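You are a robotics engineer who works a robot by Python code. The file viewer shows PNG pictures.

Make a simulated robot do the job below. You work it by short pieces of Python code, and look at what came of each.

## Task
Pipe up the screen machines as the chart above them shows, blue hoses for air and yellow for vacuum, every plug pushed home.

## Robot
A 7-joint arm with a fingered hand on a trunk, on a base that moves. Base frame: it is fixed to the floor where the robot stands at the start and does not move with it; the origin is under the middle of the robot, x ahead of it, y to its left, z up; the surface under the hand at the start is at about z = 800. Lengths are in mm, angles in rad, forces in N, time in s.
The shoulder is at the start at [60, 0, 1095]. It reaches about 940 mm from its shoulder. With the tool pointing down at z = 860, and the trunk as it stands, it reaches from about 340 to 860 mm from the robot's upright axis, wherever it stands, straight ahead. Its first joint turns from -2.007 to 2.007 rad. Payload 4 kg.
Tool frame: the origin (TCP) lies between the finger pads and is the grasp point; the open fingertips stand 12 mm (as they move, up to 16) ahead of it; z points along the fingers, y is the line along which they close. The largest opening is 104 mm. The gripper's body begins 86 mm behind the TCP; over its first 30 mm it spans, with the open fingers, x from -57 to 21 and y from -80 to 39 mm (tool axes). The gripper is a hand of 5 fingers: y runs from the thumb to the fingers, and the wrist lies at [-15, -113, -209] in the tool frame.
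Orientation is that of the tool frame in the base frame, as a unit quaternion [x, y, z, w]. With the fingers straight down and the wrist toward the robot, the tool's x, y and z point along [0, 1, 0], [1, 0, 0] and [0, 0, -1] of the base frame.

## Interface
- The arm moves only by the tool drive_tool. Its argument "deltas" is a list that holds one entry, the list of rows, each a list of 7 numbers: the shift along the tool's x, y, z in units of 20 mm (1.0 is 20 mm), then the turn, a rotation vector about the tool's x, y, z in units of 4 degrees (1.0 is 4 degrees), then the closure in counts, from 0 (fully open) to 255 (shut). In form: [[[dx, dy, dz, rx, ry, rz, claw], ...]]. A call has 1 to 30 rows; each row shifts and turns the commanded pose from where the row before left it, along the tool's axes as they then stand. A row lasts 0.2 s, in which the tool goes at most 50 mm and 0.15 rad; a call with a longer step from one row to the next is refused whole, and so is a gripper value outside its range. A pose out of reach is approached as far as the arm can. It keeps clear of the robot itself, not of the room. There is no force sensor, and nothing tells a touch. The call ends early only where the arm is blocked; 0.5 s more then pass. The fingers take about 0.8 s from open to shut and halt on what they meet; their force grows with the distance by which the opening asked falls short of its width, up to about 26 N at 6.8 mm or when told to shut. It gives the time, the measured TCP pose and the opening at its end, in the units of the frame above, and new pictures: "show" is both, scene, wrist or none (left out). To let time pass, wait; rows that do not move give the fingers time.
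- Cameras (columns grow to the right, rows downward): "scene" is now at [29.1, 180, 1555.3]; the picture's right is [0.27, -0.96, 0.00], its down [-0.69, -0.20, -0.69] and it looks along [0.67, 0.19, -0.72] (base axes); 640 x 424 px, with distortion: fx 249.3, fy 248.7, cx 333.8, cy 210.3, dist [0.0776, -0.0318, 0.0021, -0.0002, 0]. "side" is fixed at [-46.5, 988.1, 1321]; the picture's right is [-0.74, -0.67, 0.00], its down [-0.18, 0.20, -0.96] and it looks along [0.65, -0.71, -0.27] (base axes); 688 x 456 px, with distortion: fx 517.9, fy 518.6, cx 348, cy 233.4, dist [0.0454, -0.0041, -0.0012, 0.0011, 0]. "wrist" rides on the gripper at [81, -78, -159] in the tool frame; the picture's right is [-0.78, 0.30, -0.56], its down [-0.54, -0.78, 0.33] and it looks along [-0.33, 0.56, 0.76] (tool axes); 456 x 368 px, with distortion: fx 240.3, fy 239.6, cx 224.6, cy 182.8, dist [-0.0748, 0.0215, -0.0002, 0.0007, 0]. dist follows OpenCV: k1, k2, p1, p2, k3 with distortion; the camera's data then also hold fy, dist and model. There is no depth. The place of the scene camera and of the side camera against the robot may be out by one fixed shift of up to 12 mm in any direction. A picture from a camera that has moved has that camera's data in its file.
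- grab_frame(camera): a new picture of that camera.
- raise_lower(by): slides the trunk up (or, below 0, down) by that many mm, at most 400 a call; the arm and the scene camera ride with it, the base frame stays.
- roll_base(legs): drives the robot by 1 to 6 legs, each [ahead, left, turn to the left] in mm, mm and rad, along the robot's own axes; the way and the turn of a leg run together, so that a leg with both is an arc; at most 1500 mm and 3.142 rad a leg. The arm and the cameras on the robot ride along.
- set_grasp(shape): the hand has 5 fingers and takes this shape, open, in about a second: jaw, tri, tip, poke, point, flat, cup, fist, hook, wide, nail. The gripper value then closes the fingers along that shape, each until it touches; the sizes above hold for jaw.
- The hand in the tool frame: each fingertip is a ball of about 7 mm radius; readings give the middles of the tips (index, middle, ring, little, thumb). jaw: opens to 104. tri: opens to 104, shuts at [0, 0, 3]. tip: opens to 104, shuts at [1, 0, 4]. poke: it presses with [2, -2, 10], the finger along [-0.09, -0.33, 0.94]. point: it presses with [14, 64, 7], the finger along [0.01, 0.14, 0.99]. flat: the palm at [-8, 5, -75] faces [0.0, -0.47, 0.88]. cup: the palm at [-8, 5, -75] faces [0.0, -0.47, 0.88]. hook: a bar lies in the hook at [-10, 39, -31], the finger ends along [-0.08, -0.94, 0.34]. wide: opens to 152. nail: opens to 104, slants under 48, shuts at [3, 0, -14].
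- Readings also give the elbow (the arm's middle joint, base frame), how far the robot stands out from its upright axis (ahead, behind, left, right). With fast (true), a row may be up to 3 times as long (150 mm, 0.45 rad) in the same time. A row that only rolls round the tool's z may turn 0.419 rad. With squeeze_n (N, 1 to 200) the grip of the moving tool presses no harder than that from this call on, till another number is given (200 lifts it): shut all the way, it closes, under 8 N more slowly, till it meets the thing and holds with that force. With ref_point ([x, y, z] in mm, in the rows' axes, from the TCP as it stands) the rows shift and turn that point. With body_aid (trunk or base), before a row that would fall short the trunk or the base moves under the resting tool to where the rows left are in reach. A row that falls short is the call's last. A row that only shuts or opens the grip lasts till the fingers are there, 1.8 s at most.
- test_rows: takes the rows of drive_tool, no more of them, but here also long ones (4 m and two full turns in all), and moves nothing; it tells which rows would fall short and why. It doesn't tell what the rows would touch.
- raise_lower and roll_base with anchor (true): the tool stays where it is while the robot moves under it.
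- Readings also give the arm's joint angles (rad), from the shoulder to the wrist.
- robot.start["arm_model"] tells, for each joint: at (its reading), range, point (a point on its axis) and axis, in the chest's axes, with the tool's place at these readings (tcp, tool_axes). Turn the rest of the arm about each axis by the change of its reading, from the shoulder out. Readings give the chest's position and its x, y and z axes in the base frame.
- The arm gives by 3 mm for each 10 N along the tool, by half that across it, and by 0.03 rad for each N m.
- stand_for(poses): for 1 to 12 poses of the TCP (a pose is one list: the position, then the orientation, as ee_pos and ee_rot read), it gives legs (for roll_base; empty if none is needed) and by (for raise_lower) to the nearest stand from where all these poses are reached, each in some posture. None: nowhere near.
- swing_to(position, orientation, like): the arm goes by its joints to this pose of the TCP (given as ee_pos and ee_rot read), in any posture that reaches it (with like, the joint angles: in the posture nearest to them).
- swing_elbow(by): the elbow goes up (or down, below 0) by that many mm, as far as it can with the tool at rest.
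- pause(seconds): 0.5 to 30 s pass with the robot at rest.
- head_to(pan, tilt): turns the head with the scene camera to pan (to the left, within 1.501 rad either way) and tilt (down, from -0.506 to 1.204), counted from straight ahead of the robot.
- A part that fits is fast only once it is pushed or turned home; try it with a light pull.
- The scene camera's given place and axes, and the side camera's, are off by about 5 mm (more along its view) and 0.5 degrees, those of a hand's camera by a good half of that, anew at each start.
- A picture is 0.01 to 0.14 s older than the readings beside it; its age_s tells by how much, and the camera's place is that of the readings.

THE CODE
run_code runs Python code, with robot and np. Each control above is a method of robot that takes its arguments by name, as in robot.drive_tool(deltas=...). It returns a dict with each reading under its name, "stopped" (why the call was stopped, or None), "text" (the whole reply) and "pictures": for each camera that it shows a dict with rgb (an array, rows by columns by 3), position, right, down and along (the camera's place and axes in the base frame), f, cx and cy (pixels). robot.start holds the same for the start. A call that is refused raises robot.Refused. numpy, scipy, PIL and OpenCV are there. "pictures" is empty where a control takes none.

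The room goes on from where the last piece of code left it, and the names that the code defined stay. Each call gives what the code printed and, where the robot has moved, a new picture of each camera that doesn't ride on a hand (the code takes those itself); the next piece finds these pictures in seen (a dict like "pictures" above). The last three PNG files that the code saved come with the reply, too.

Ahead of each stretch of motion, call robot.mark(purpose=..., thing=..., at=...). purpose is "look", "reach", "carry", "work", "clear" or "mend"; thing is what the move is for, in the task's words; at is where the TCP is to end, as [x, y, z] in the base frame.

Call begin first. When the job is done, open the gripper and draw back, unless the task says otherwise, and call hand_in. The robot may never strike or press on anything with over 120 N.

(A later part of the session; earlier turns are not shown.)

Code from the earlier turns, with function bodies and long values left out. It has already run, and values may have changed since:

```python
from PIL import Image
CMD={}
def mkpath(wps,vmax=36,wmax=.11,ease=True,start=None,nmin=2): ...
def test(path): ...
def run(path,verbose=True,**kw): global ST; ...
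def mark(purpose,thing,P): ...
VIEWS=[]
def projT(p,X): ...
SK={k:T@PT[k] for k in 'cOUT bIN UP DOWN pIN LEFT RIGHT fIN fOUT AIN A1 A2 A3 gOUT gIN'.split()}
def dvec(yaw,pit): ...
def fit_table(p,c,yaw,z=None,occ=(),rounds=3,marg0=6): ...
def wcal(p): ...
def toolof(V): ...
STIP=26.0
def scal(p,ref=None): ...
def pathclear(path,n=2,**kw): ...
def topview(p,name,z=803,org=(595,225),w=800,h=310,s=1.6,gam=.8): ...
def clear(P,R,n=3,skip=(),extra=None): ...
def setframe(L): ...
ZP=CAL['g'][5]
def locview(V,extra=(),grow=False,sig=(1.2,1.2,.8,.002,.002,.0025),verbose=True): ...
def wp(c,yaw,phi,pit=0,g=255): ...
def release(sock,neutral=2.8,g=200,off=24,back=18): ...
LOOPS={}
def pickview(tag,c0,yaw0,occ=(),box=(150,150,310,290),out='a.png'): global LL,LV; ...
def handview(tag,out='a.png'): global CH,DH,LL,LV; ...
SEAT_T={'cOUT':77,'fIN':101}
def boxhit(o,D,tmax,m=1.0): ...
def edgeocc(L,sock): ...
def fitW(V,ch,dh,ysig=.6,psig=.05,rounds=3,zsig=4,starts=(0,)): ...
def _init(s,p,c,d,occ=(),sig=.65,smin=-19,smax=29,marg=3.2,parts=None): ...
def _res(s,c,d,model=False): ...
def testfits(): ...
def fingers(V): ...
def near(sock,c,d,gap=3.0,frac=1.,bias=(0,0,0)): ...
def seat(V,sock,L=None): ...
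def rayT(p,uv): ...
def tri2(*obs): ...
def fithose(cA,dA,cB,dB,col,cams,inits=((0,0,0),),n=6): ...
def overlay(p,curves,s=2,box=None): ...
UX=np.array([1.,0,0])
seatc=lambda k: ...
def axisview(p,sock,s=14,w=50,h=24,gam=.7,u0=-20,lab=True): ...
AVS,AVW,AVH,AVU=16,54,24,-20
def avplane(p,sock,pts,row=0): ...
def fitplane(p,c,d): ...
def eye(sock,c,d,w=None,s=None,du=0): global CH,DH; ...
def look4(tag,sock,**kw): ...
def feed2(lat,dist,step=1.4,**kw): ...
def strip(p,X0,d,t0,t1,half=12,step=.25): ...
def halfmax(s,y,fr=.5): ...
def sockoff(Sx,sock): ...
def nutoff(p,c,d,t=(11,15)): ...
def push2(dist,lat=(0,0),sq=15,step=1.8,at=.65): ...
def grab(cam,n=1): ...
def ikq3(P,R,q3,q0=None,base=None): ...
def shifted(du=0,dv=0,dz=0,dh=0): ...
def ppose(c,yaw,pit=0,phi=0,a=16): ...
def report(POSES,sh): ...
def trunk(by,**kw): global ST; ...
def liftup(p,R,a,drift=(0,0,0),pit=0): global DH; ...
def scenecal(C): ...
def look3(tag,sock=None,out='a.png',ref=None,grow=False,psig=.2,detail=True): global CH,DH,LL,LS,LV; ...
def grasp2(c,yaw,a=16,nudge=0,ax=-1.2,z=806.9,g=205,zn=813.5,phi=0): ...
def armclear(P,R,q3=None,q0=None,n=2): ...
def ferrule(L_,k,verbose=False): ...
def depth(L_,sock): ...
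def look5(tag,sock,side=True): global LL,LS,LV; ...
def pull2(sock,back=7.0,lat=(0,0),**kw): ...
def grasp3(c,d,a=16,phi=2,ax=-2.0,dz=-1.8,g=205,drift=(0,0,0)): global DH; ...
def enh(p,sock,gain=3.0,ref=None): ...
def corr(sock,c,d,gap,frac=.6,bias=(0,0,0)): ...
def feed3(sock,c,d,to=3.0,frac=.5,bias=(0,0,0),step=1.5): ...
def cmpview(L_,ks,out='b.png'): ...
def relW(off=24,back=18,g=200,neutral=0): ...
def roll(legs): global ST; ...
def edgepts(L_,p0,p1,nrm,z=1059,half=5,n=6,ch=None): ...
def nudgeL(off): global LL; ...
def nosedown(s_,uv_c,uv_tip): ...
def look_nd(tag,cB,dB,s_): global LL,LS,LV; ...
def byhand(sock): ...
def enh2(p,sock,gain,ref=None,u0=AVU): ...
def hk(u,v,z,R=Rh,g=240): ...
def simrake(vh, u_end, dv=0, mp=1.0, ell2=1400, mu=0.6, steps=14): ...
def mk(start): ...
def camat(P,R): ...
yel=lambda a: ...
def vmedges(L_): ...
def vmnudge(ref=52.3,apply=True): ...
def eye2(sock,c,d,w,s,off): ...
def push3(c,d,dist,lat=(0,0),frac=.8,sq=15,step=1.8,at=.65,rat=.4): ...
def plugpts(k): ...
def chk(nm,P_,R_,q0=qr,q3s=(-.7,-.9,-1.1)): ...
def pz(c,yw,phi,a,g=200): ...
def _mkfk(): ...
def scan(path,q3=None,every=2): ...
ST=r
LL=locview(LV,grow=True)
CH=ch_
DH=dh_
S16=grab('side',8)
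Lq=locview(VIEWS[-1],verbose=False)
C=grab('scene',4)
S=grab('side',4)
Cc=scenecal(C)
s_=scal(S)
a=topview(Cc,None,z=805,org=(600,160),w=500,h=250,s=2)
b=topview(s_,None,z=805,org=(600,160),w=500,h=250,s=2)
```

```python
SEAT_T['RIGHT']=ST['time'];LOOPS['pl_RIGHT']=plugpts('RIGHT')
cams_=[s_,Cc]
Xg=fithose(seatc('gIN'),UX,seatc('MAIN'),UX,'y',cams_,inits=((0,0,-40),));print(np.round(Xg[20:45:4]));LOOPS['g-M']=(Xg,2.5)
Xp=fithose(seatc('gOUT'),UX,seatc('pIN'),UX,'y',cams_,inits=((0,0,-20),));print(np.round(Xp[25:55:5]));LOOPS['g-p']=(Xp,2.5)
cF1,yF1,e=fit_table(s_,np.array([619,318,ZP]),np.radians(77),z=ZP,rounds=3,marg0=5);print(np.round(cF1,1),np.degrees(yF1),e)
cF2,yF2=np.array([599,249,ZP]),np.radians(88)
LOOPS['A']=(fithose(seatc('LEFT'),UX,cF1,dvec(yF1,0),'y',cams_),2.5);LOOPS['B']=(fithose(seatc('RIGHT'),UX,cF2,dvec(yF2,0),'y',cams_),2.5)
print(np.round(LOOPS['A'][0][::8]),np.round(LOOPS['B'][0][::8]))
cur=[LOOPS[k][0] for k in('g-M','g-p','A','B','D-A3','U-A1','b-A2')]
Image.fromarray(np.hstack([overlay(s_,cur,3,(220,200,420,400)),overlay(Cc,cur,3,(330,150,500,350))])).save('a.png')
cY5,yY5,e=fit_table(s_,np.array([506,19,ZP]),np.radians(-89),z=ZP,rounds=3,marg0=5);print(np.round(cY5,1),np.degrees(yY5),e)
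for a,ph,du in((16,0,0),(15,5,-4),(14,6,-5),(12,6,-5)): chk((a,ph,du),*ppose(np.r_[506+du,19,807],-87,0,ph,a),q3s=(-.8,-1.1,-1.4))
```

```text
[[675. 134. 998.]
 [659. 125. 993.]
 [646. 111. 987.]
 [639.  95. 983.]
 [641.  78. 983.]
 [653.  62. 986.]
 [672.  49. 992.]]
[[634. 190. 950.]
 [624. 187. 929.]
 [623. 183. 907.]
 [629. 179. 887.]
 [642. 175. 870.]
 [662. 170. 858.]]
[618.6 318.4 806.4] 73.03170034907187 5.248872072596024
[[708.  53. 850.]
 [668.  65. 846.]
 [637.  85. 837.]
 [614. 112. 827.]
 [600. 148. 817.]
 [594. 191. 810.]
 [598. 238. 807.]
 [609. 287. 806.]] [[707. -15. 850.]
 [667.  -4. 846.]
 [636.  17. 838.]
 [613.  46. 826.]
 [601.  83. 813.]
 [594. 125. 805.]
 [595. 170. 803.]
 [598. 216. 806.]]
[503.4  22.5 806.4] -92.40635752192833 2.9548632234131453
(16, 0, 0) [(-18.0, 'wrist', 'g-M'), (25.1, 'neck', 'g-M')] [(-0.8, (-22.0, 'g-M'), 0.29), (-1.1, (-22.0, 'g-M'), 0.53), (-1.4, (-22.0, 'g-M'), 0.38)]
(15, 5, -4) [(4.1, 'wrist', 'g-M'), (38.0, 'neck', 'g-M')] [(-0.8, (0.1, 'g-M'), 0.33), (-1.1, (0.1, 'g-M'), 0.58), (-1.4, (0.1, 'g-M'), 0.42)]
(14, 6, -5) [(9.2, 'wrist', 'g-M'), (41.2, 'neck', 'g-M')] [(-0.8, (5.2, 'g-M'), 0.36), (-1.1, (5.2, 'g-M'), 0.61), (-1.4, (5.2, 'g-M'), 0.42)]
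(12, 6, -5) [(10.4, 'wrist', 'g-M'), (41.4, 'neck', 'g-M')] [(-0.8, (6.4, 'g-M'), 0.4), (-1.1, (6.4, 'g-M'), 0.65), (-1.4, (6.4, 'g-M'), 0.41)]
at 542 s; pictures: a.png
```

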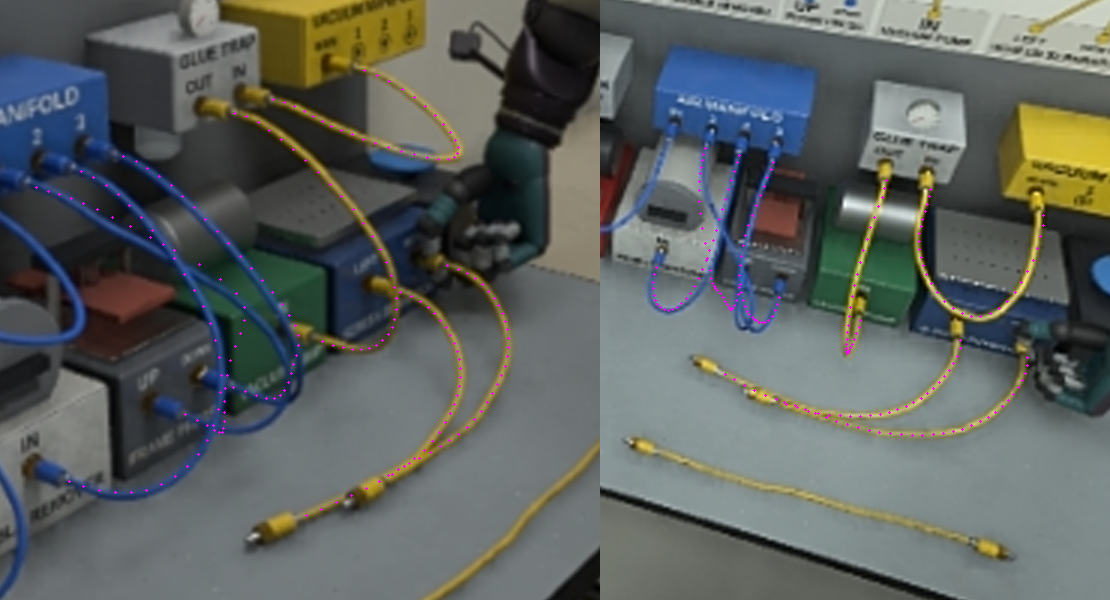

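```python
cY5=np.array([505,20,ZP]);yY5=-88
W=relW(neutral=3.0);W[1]=(W[1][0]+[0,0,8],W[1][1],200)
Hv=pz((498,20,836),yY5,8,14,205)
wpsA=W+[pz((615,-60,885),-28,44,15),pz((515,-10,872),-74,16,14,205),Hv]
path=mkpath(wpsA,vmax=36,wmax=.12,start=(CMD['P']+[3,0,0],CMD['R'],200))
t=test(path);pc_=pathclear(path[2:],4,extra=LOOPS);print(len(path),pc_,t[:100]);scan(path,-.8,3)
if t.startswith('every') and pc_[0][0]>8:
    mark('clear','let go of the plug in screen separator RIGHT',CMD['P']+[-20,-25,15])
    release('RIGHT',neutral=3.0)
    mark('reach','yellow hose plug for suction pad IN',ppose(np.r_[cY5[:2],807],yY5,0,6,14)[0])
    path=mkpath(wpsA,vmax=36,wmax=.12);run(path)
    c,yw=pickview('y5r',cY5,yY5)
    P_,R_=ppose(np.r_[c[:2],807.5]+[-4,0,0],yw+2,0,6,14);print(clear(P_,R_,2,extra=LOOPS,skip=('table',)),armclear(P_,R_),test([(P_,R_,205)])[:100])
```

```text
18 [(26.5, 'iTip', 'table', 15), (29.4, 'iTip', 'pl_RIGHT', 0), (32.6, 'iTip', 'table', 14), (43.6, 'iTip', 'B', 1)] every row is in reach
fingertips at the last pose, as now bent (base frame): [[485.0, 76.0, 835.0], 
0 [721. -15. 846.] [(92.9, 'VM')] [(0.7, 'iTip', 'pl_RIGHT')] [ 0.06  1.28 -0.8   1.27  1.34  1.29  0.63] 0.0
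3 [669. -41. 871.] [(158.2, 'g-M')] [(43.6, 'iTip', 'B')] [ 0.01  1.08 -0.8   1.59  1.28  1.07  0.64] 0.0
6 [619. -52. 874.] [(159.9, 'g-M')] [(61.9, 'mPIP', 'table')] [-0.12  0.91 -0.8   1.89  1.27  0.7   0.79] 0.0
9 [575. -43. 871.] [(139.1, 'g-M')] [(67.4, 'iDIP', 'table')] [-0.27  0.85 -0.8   1.99  0.88  0.55  1.47] 0.0
12 [536. -23. 864.] [(106.9, 'g-M')] [(65.8, 'iDIP', 'table')] [-0.42  0.88 -0.8   2.    0.49  0.64  2.2 ] 0.0
15 [507.   5. 840.] [(56.3, 'g-M')] [(45.1, 'iTip', 'table')] [-0.51  1.02 -0.8   1.9   0.47  0.9   2.6 ] 0.0
17 [499.  19. 821.] [(29.9, 'g-M')] [(26.5, 'iTip', 'table')] [-0.52  1.11 -0.8   1.85  0.54  1.    2.68] 0.0
t 548.7 P [499.7  15.1 822.3] err [ 0.4 -3.6  1. ] roterr [ 0.08 -0.34  0.28] gap 22.3 idx [1.9, 18.1, -13.6] th [3.2, -19.1, -15.3] q [-0.4   1.03 -0.65  1.85  0.36  0.93  2.79] elb [ 448.  247. 1315.]
loc y5r specks 23 matched 20 shift [ 0.21  0.11 -0.3 ] [-0.08 -0.02 -0.15] rms px 0.16
   offset [-0.14  0.68 -0.37]
plug [504.4  20.9 806.4] yaw -91.3 rms 8.1
[(7.7, 'wrist', 'g-M'), (39.5, 'neck', 'g-M')] [(3.7, 'g-M'), (76.6, 'g-p')] every row is in reach
fingertips at the last pose, as now bent (base frame): [[476.0, 79.0, 806.0],
at 549 s; pictures: scene, side, a.png
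```

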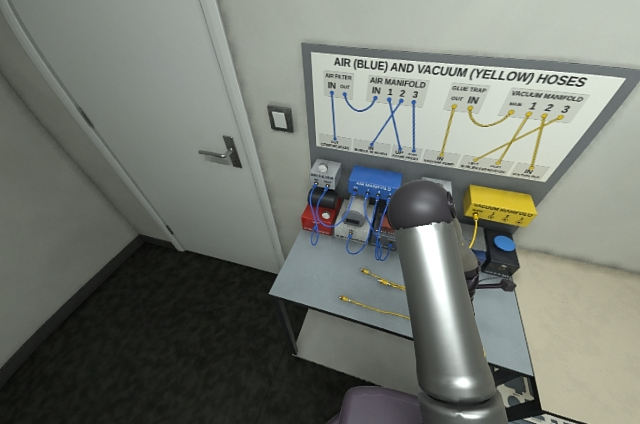

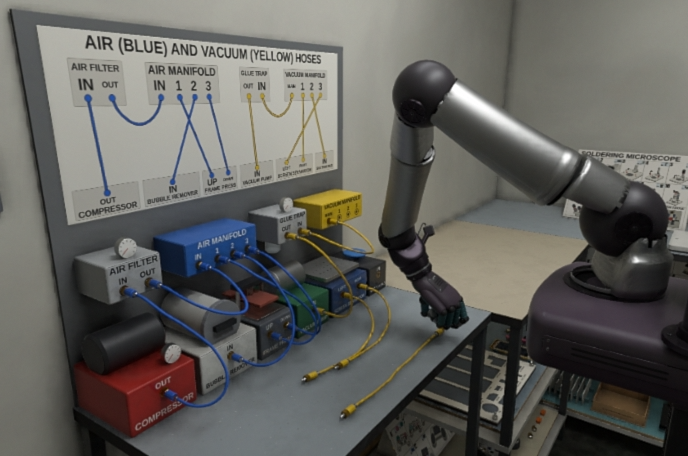

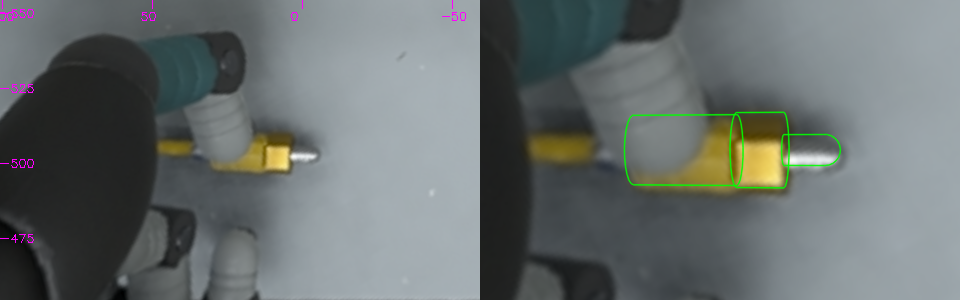

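```python
p,R=grasp2(c+[-4.2,0,0],yw+1,a=14.5,nudge=0,ax=-2.0,z=807.3,phi=5.5,zn=816)
mark('carry','yellow hose plug to suction pad IN',SK['sIN']-[30,-12,8])
liftup(p,R,14.5,drift=(-3,-10,0));c,d=handview('holdY5R')
sk=SK['sIN']
W=[wp((508,-40,852),-86,14,0),wp((545,-108,858),-66,28,0),wp((610,-128,858),-34,46,0),wp((668,-117,853),-8,60,0),wp(sk-[STIP+14,0,0],0,62)]
pA=mkpath(W,vmax=26,wmax=.12);print(len(pA),pathclear(pA,3,extra=LOOPS),test(pA)[:30]);scan(pA,None,4)
print(clear(*wp(sk-[STIP-12.8,0,0],0,62)[:2],5,extra=LOOPS))
```

```text
[(4.4, 'wrist', 'g-M', 8), (5.8, 'wrist', 'g-M', 7)]
t 552.4 P [499.7  22.  793.3] err [-1.1  0.5  0.7] roterr [ 0.17  0.15 -0.07] gap 7.2 idx [3.9, 9.3, -14.1] th [2.9, -12.8, -14.8] q [-0.43  1.16 -0.68  1.77  0.46  1.    2.79] elb [ 461.  265. 1277.]
t 554.0 P [497.   12.6 822.5] err [-0.8  1.1  0.9] roterr [0.32 0.14 0.02] gap 6.1 idx [2.9, 9.3, -12.8] th [2.9, -12.8, -14.8] q [-0.43  1.09 -0.73  1.81  0.43  1.03  2.76] elb [ 454.  262. 1296.]
inhand [  6.5  -1.7 -10.6] [ 0.969 -0.039  0.245] [6.1] mid [  2.9  -1.8 -13.8] apart 22.2
19 [(16.1, 'mPIP', 'table', 18), (17.3, 'mPIP', 'table', 17), (19.5, 'mPIP', 'table', 16)] every row is in reach
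fingerti
0 [499.   4. 825.] [(28.1, 'g-M')] [(30.4, 'iTip', 'table')] [-0.42  1.08 -0.73  1.81  0.42  1.    2.76] 0.0
4 [527. -78. 845.] [(110.3, 'g-M')] [(46.8, 'iDIP', 'table')] [-0.21  0.93 -0.73  1.91  0.46  0.66  2.34] 0.0
8 [ 573. -113.  848.] [(168.9, 'g-M')] [(42.5, 'iDIP', 'table')] [-0.02  0.93 -0.73  1.89  0.97  0.56  1.39] 0.0
12 [ 619. -119.  849.] [(202.9, 'g-M')] [(32.9, 'mPIP', 'table')] [ 0.14  1.03 -0.73  1.71  1.27  0.83  0.74] 0.0
16 [ 671. -106.  845.] [(166.6, 'plate')] [(19.5, 'mPIP', 'table')] [ 0.27  1.23 -0.73  1.31  1.25  1.23  0.54] 0.0
18 [ 696. -101.  843.] [(142.2, 'plate')] [(16.1, 'mPIP', 'table')] [ 0.29  1.3  -0.73  1.15  1.23  1.31  0.56] 0.0
[(7.9, 'thIP', 'low'), (9.4, 'iDIP', 'low'), (9.8, 'thMid', 'low'), (9.9, 'iTip', 'low'), (10.1, 'thTip', 'low')]
at 554 s; pictures: scene, side, a.png
```

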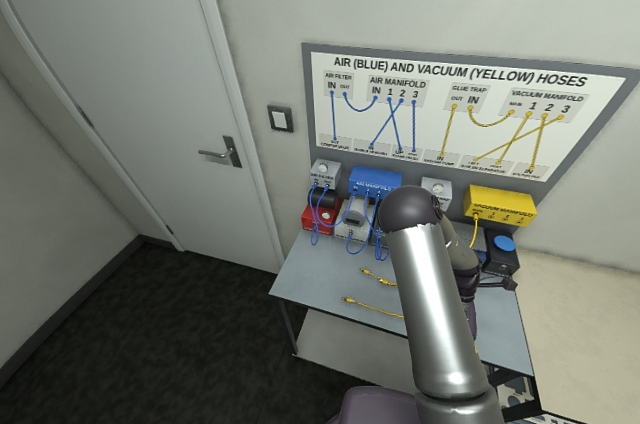

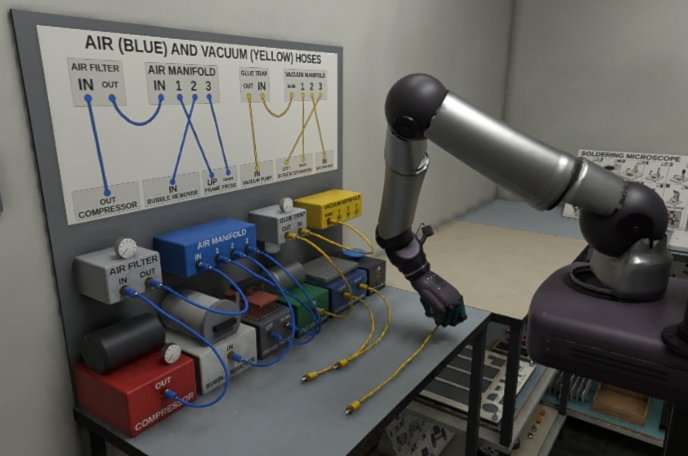

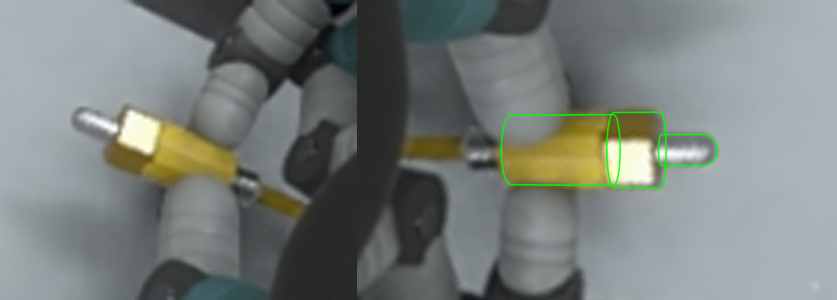

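```python
Sr=grab('side',12)
W=[wp((502,-45,850),-87,14,0),wp((528,-122,856),-70,26,0),wp((600,-138,857),-36,46,0),wp((664,-118,853),-8,60,0),wp(sk-[STIP+14,0,0],0,62)]
pA=mkpath(W,vmax=26,wmax=.12);t=test(pA);print(len(pA),pathclear(pA,2,extra=LOOPS),t[:30])
if t.startswith('every'):
    run(pA,squeeze_n=13);c,d=look4('sIN_14','sIN',grow=True)
    S16=grab('side',8);Image.fromarray(np.vstack([enh(S16,'sIN',3.0),enh(S16,'sIN',3.0,Sr)])).save('b.png')
```

```text
20 [(16.1, 'mPIP', 'table', 19), (17.1, 'mPIP', 'table', 18)] every row is in reach
fingerti
t 558.7 P [ 694.3 -100.2  844. ] err [-1.3  0.4  0.8] roterr [-0.04 -0.03 -0.19] gap 5.2 idx [3.7, 8.0, -14.4] th [2.2, -12.0, -14.9] q [0.78 1.16 0.2  1.16 0.31 0.97 0.93] elb [ 403.  -93. 1273.]
loc sIN_14 specks 10 matched 5 shift [ 0.33 -0.63  0.34] [ 0.04 -0.01  0.03] rms px 0.22
   offset [0.52 0.85 0.04]
wrist inhand [ 5.4 -1.9 -9.7] [0.969 0.014 0.248] tip [-15.5   1.7  -2. ] yaw,pit [-1.4 -2.9]
both inhand [  5.7  -2.2 -10.2] [0.956 0.035 0.29 ] tip [-15.4   2.   -2.6] yaw,pit [ 0.3 -5.2]
sd [0.12 0.16 0.18 0.01 0.01] [5.9, 2.3] tips apart 20.1 mid [  3.   -2.  -14.6]
real err [-0.6  1.1 -0.4]
at 559 s; pictures: scene, side, c.png, a.png, b.png
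```

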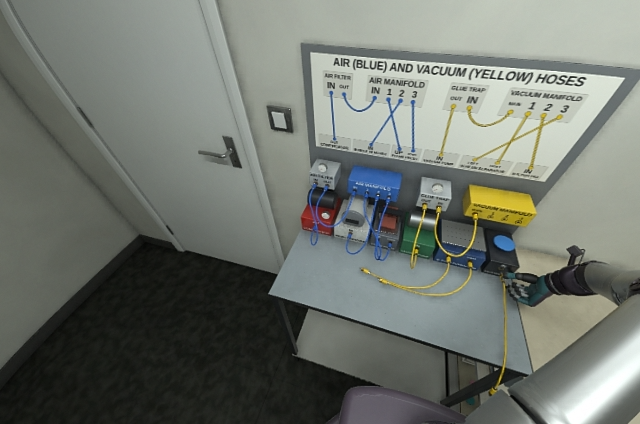

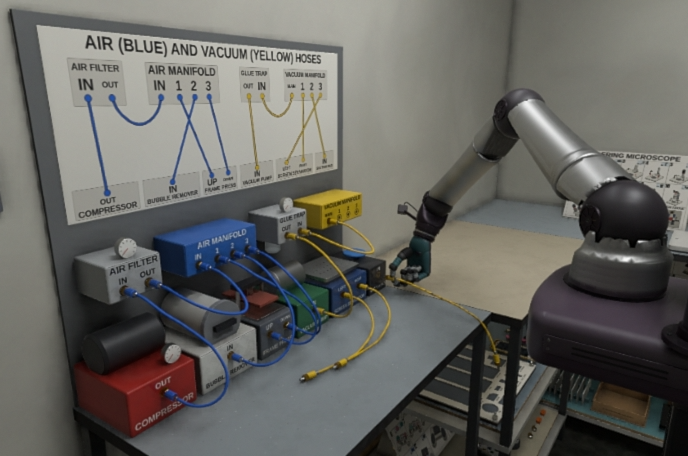

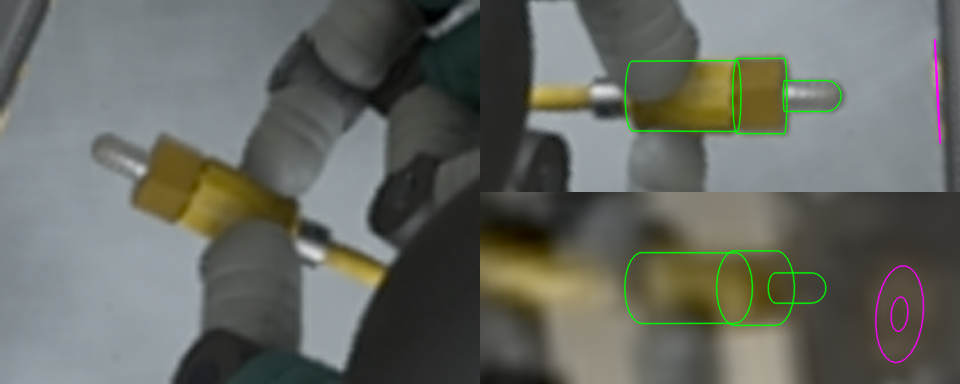

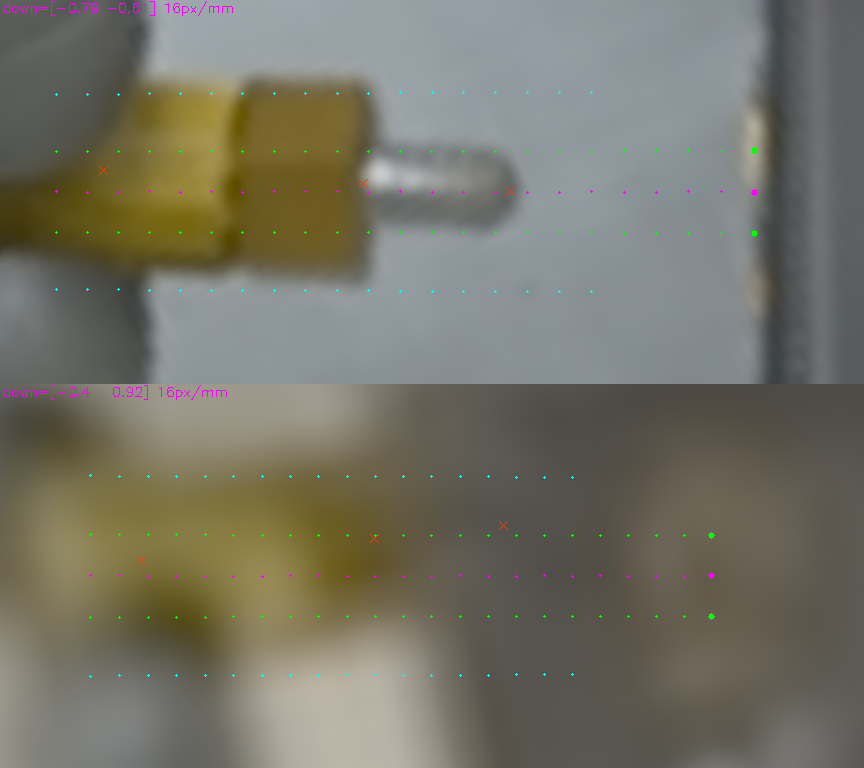

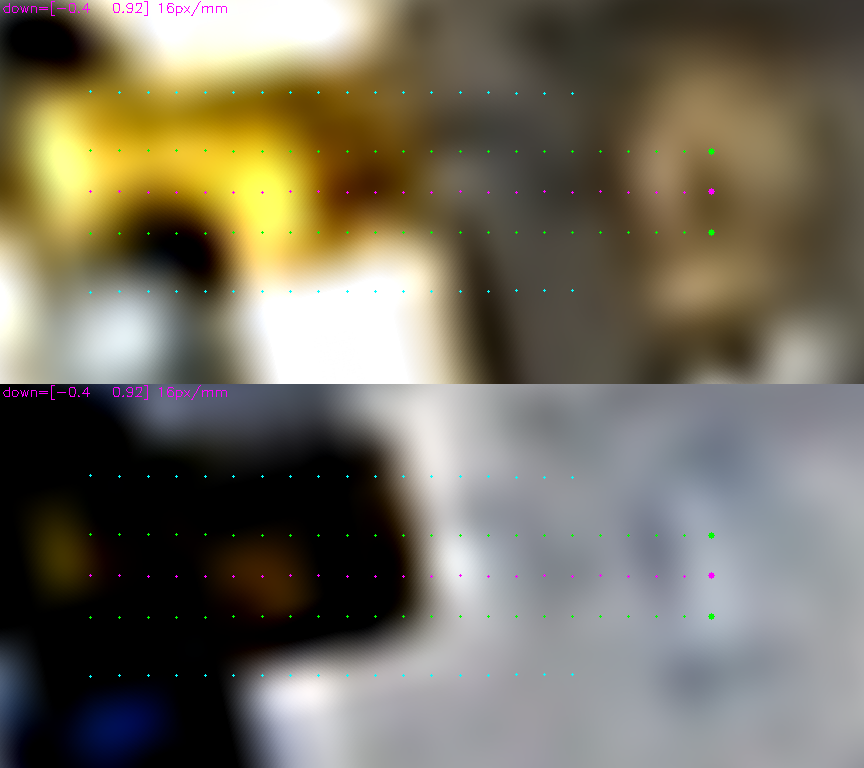

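```python
C=grab('scene',2);S=grab('side',2);print(tri2((scenecal(C),(493,391)),(scal(S),(497,358))))
setframe(LL)
WA=[wp((655,-116,876),-13,61,3),wp((592,-114,980),-38,58,10),wp((564,-88,1100),-50,58,14),wp((560,-22,1174),-52,60,14),wp((562,52,1174),-52,60,14)]
pA=mkpath(WA,vmax=30,wmax=.11)
WB=[wp((560,40,1142),-54,60,14),wp((564,-46,1085),-62,58,13),wp((578,-128,985),-66,54,10),wp((600,-152,895),-60,50,4),wp((642,-138,864),-34,55,1),wp((670,-117,854),-9,60,0),wp(sk-[STIP+14,0,0],0,62)]
pB=mkpath(WB,vmax=28,wmax=.11,start=pA[-1])
print(len(pA),len(pB),pathclear(pA+pB,3,extra=LOOPS));print(test(pA));print(test(pA+pB))
```

```text
(array([405.47575145, -87.92490205, 725.43548735]), [array([0.17, 0.89]), array([-0.87, -0.36])])
19 25 [(14.8, 'mPIP', 'table', 43), (16.0, 'mPIP', 'table', 42), (17.6, 'mPIP', 'table', 0)]
every row is in reach
fingertips at the last pose, as now bent (base frame): [[545.0, 117.0, 1167.0], [503.0, 118.0, 1188.0], [488.0, 131.0, 1186.0], [480.0, 139.0, 1184.0], [547.0, 128.0, 1184.0]]
every row is in reach
fingertips at the last pose, as now bent (base frame): [[706.0, -29.0, 843.0], [686.0, -61.0, 870.0], [667.0, -65.0, 872.0], [655.0, -67.0, 873.0], [703.0, -20.0, 861.0]]
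at 559 s; pictures: scene, side
```

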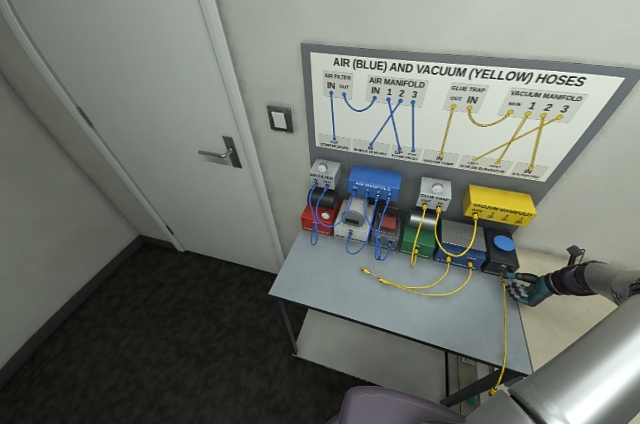

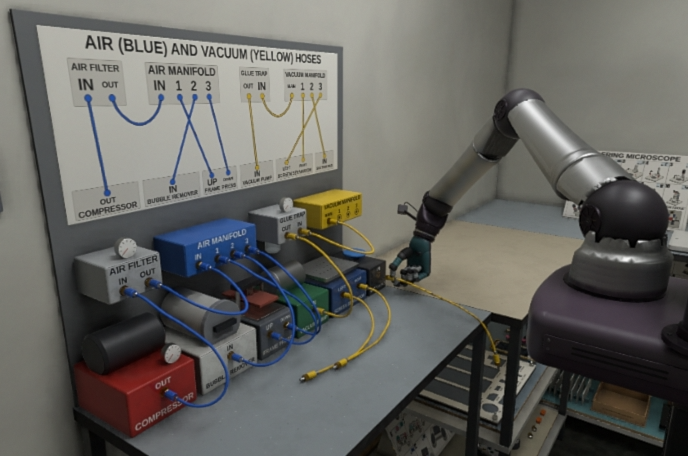

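```python
mark('mend','bring the yellow hose\'s free end back onto the table',pA[-1][0])
r=run(pA,squeeze_n=14)
Sh=robot.grab_frame(camera='side')['pictures']['side'];Ch=robot.grab_frame(camera='scene')['pictures']['scene']
print(projT(s_,[[530,115,846]]),projT(Cc,[[530,115,846]]),test(pB)[:40])
```

```text
t 565.0 P [ 568.3   57.7 1166.4] err [-0.3 -0.   0.5] roterr [ 0.15 -0.   -0.05] gap 4.9 idx [3.7, 8.0, -14.4] th [2.7, -13.0, -14.5] q [-1.49  0.7  -2.14  2.22  1.04  0.92  1.54] elb [ 185.  353. 1399.]
[[407.32247599 327.84037241]] [[428.85451395 308.26818088]] every row is in reach
fingertips at the
at 567 s; pictures: scene, side
```

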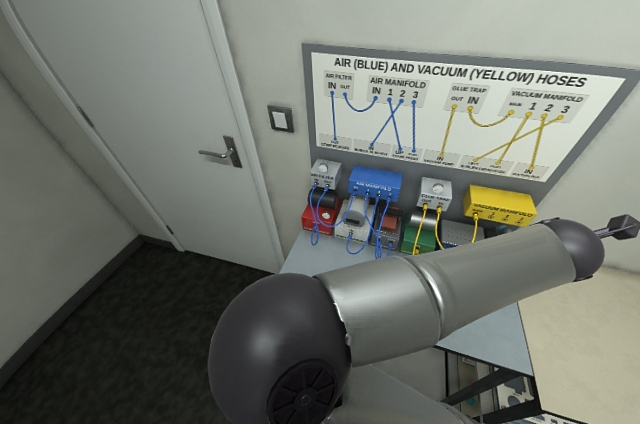

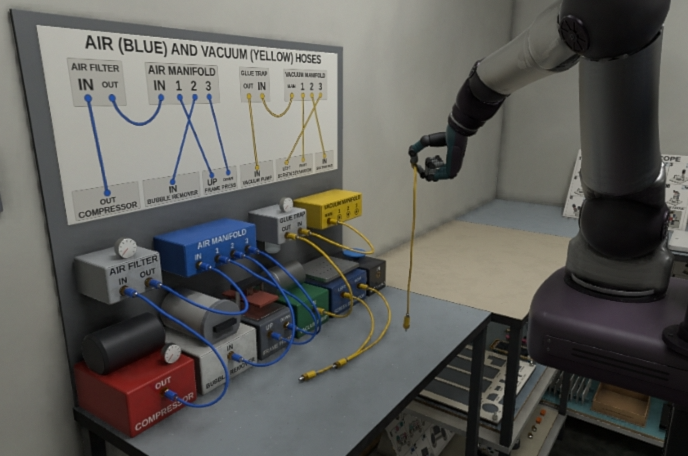

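```python
WB[0]=wp((562,44,1136),-54,60,14)
pB=mkpath(WB,vmax=27,wmax=.10);t=test(pB);print(len(pB),t[:30])
if t.startswith('every'):
    mark('carry','yellow hose plug to suction pad IN',SK['sIN']-[30,-12,8])
    run(pB,squeeze_n=13);c,d=look4('sIN_14b','sIN',grow=True)
    S16=grab('side',8);Image.fromarray(np.vstack([enh(S16,'sIN',3.0),enh(S16,'sIN',3.0,Sr)])).save('b.png')
```

```text
27 every row is in reach
fingerti
t 575.4 P [ 697.9 -101.6  844. ] err [ 0.9 -0.1  1.4] roterr [ 0.35  0.13 -0.14] gap 3.8 idx [4.2, 7.8, -13.3] th [3.7, -13.6, -13.1] q [ 0.29  1.27 -0.7   1.22  1.3   1.24  0.46] elb [ 496.   36. 1237.]
loc sIN_14b specks 4 matched 3 shift [-0.73 -0.17 -0.86] [-0.05 -0.02 -0.05] rms px 0.17
   offset [-0.21  0.68 -0.85]
wrist inhand [ 6.5 -3.  -8.5] [0.951 0.111 0.289] tip [-11.3   1.8  -0.7] yaw,pit [-2.2 -4. ]
both inhand [ 6.  -2.4 -7.4] [0.968 0.087 0.236] tip [-11.5   1.6  -0.5] yaw,pit [-4.4 -1.3]
sd [0.14 0.16 0.19 0.01 0.02] [6.6, 2.5] tips apart 21.4 mid [  4.   -2.9 -13.2]
real err [1.6 1.2 1.1]
at 575 s; pictures: scene, side, c.png, a.png, b.png
```

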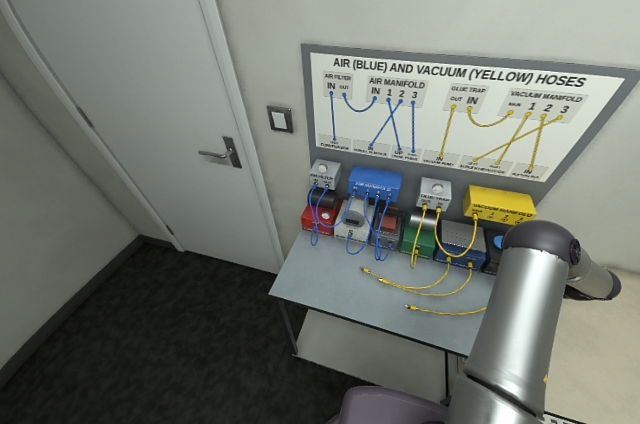

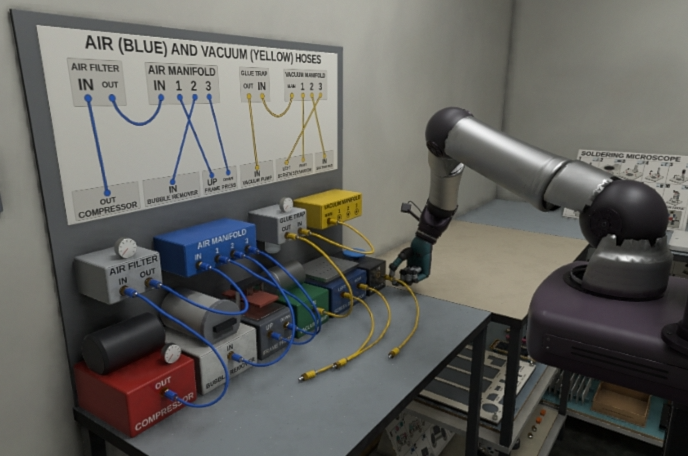

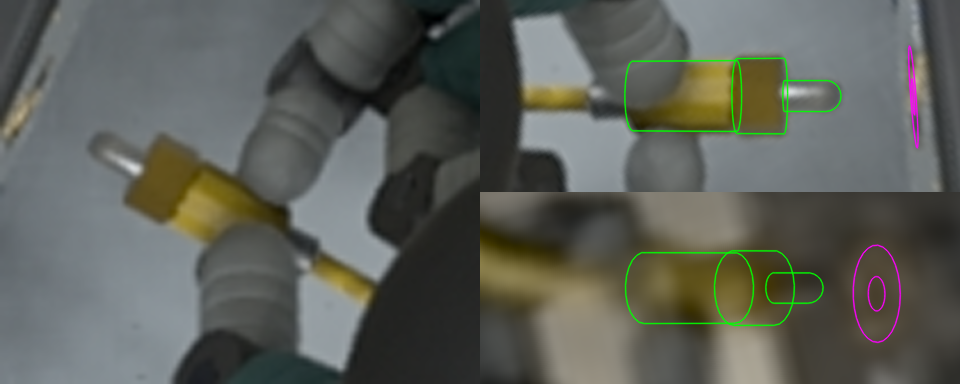

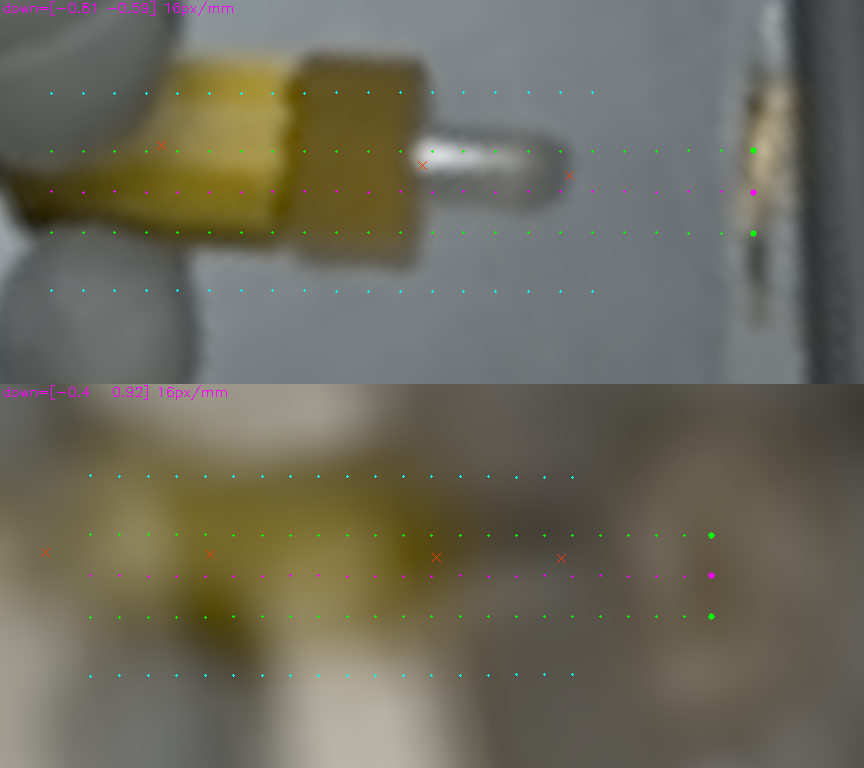

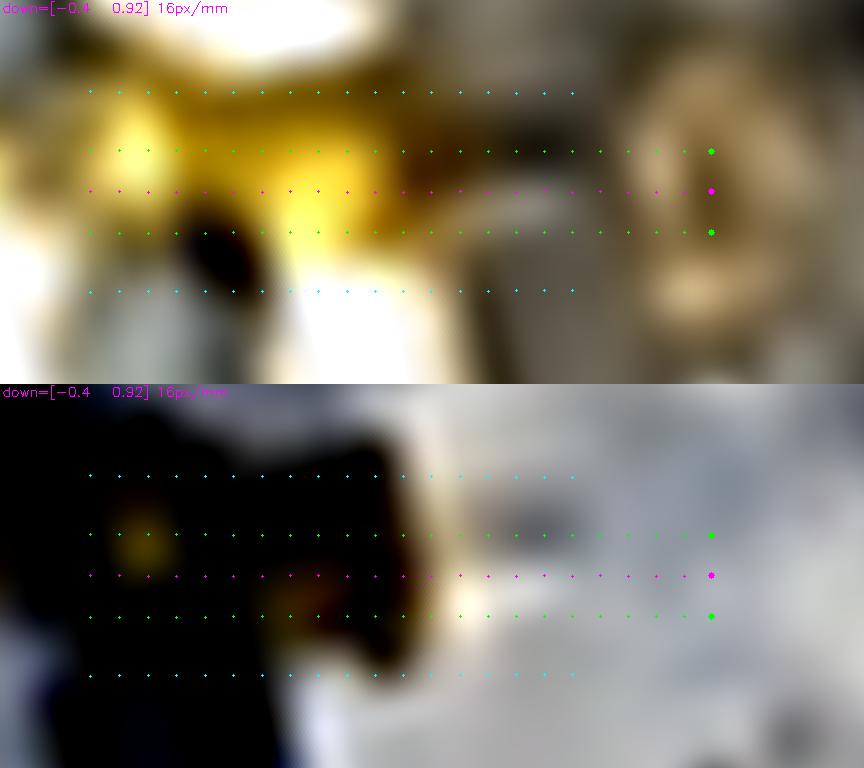

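```python
CH0,DH0=CH.copy(),DH.copy()
mark('work','push the yellow plug home in suction pad IN',SK['sIN']-[16,-10,6])
near('sIN',c,d,gap=2.8,frac=.8,bias=(0,-.5,.3));c,d=look4('sIN_3','sIN',grow=True);byhand('sIN')
S16=grab('side',8);Image.fromarray(np.vstack([enh(S16,'sIN',3.0),enh(S16,'sIN',3.0,Sr)])).save('b.png')
```

```text
[(14.5, 'rPIP', 'table', 2), (14.5, 'rPIP', 'table', 3)]
t 576.5 P [ 703.6 -104.8  843.4] err [-1.7  0.6  0.5] roterr [0.1  0.14 0.05] gap 3.8 idx [4.2, 7.8, -13.3] th [3.7, -13.6, -13.1] q [ 0.31  1.29 -0.7   1.15  1.28  1.27  0.43] elb [ 494.   27. 1230.]
loc sIN_3 specks 2 matched 1 shift [-0.44  0.08  0.23] [0.01 0.02 0.  ] rms px 0.03
   offset [-0.66  0.76 -0.02]
wrist inhand [ 6.1 -2.7 -8. ] [0.968 0.087 0.234] tip [-5.5 -0.8  0.4] yaw,pit [-1.  -0.1]
both inhand [ 6.1 -2.7 -8. ] [0.973 0.078 0.215] tip [-5.5 -1.2  0.9] yaw,pit [-1.7  0.8]
sd [0.14 0.19 0.24 0.02 0.02] [6.5, 2.3] tips apart 21.4 mid [  4.   -2.9 -13.2]
real err [-1.1  1.3  0.7]
tip by kept in-hand pose [-5.5 -0.3 -0.1]
at 576 s; pictures: scene, side, c.png, a.png, b.png
```

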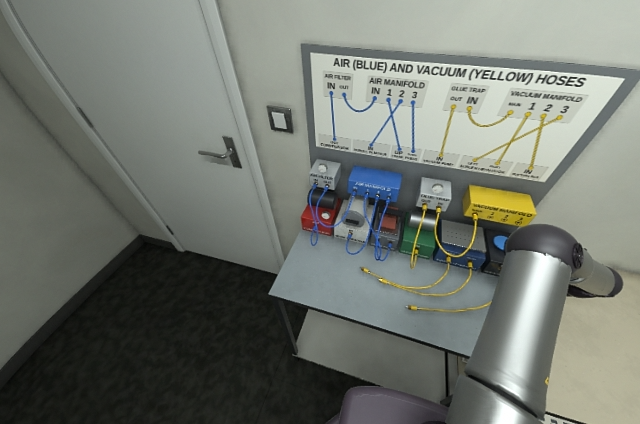

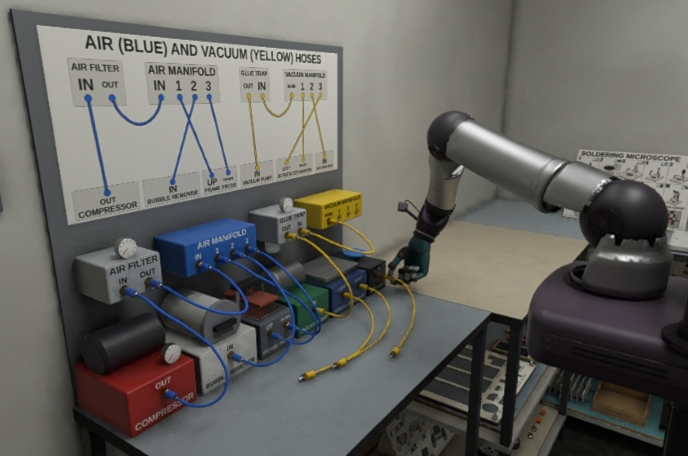

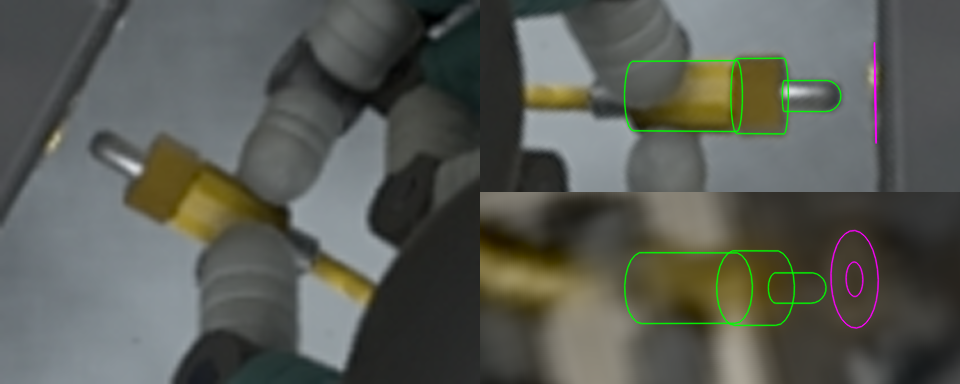

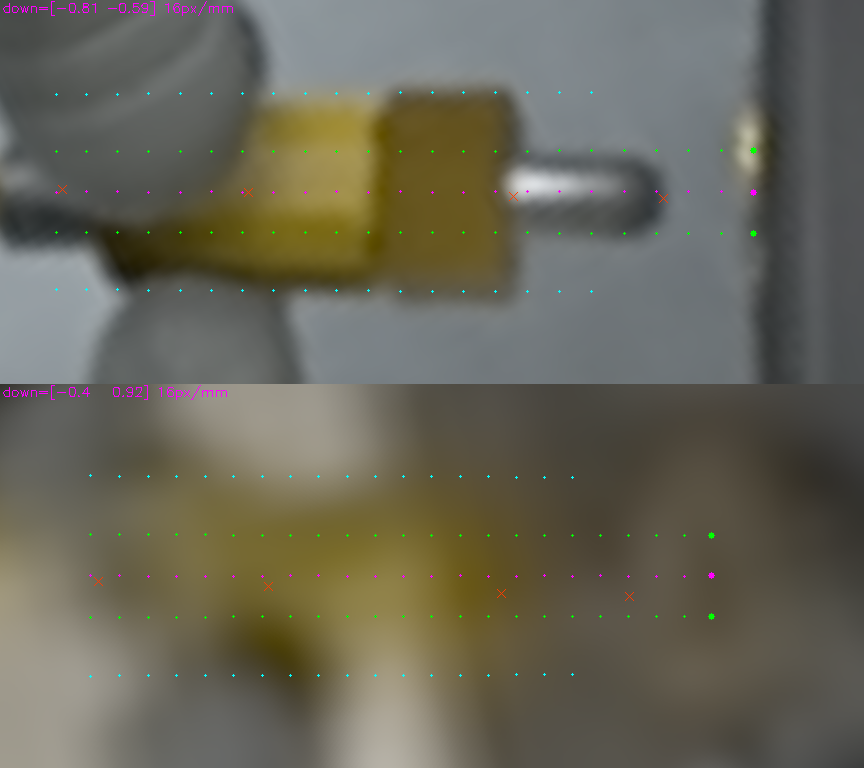

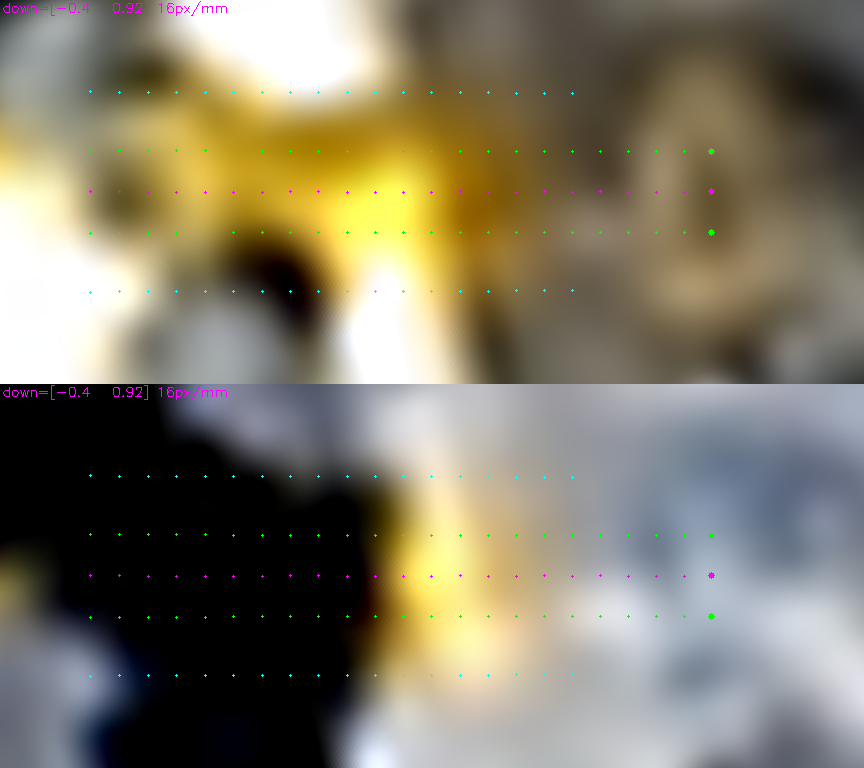

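```python
feed2((.3,-.1),8.3);look5('sIN_f','sIN')
S16=grab('side',6);Image.fromarray(np.vstack([enh(S16,'sIN',3.0)])).save('b.png')
```

```text
t 578.4 P [ 713.  -105.6  844.1] err [-0.6 -0.5  1.3] roterr [-0.04  0.13 -0.12] gap 3.3 idx [4.2, 7.8, -13.3] th [3.1, -12.3, -14.1] q [ 0.31  1.31 -0.71  1.12  1.29  1.28  0.46] elb [ 491.   28. 1224.]
loc sIN_f specks 2 matched 2 shift [ 0.05  0.26 -0.  ] [-0.   -0.    0.02] rms px 0.19
   offset [ 1.44 -0.25 -0.01]
real err [ 0.2 -0.4  0.9] tip by in-hand [ 4.1 -2.6  0.9]
seat 1.57 inhand [12.3 -1.9 -5.1]
ferrule u (seated about -29.7): {}
at 579 s; pictures: scene, side, a.png, b.png
```

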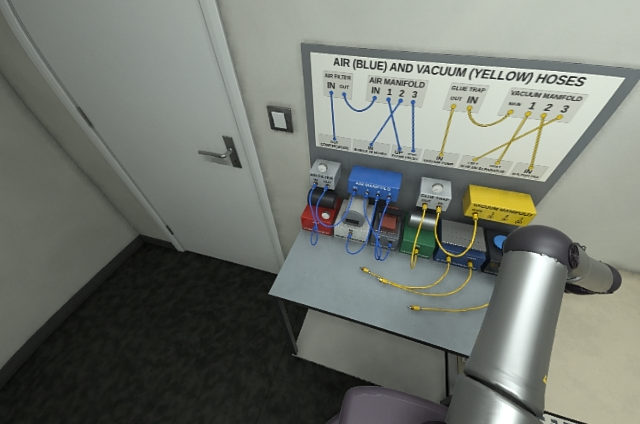

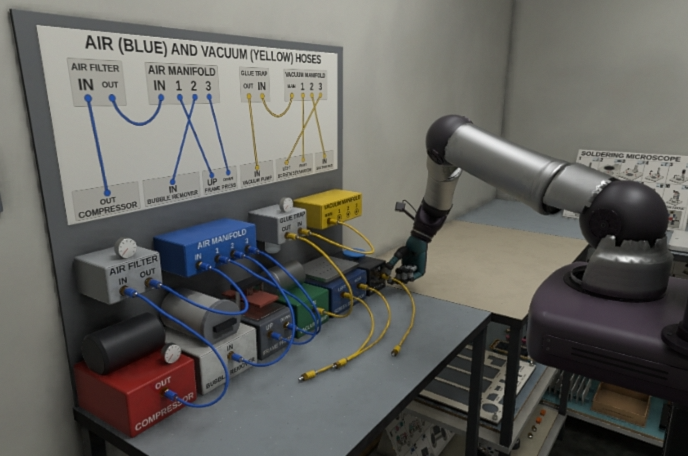

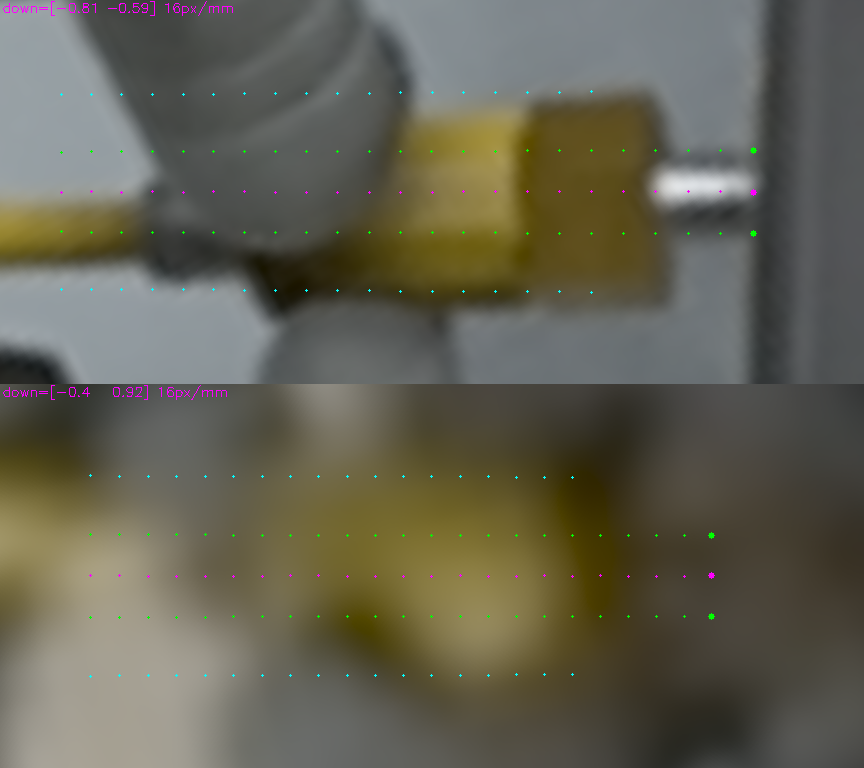

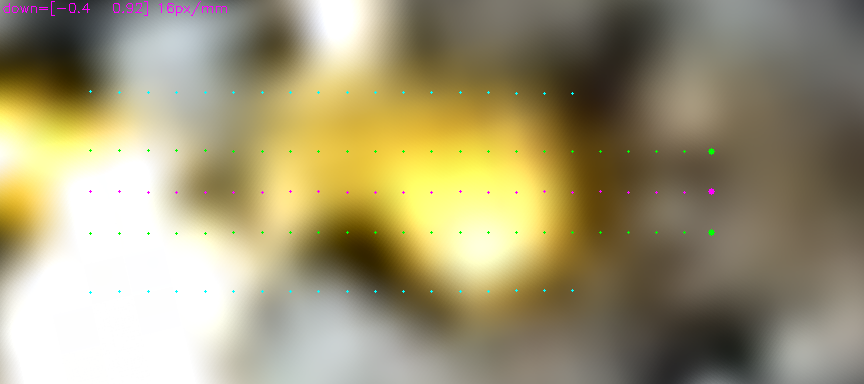

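```python
push2(11.5,(1.9,1.5),sq=15);look5('sIN_p','sIN')
print(clear(*toolof(LL),3,extra=LOOPS));Image.fromarray(np.vstack([axisview(wcal(LL),k,s=AVS,w=AVW,h=18,gam=.7,u0=AVU) for k in('sIN','RIGHT','LEFT')])).save('b.png')
```

```text
t 580.6 P [ 719.8 -105.   845.2] err [-5.3 -1.8  0.9] roterr [ 0.11  0.43 -0.18] gap 2.8 idx [3.1, 8.6, -13.3] th [2.5, -11.9, -15.1] q [ 0.31  1.32 -0.71  1.08  1.28  1.29  0.49] elb [ 498.   28. 1224.]
loc sIN_p specks 0 matched 0 shift [0. 0. 0.] [0. 0. 0.] rms px None
   offset [ 1.44 -0.25 -0.  ]
real err [-2.7 -1.6 -0.5] tip by in-hand [12.7 -2.   1. ]
seat -3.87 inhand [-1.1 -1.8 -9.6]
ferrule u (seated about -29.7): {}
[(6.8, 'iDIP', 'low'), (8.5, 'iPIP', 'low'), (9.3, 'iTip', 'low')]
at 583 s; pictures: scene, side, a.png, b.png
```

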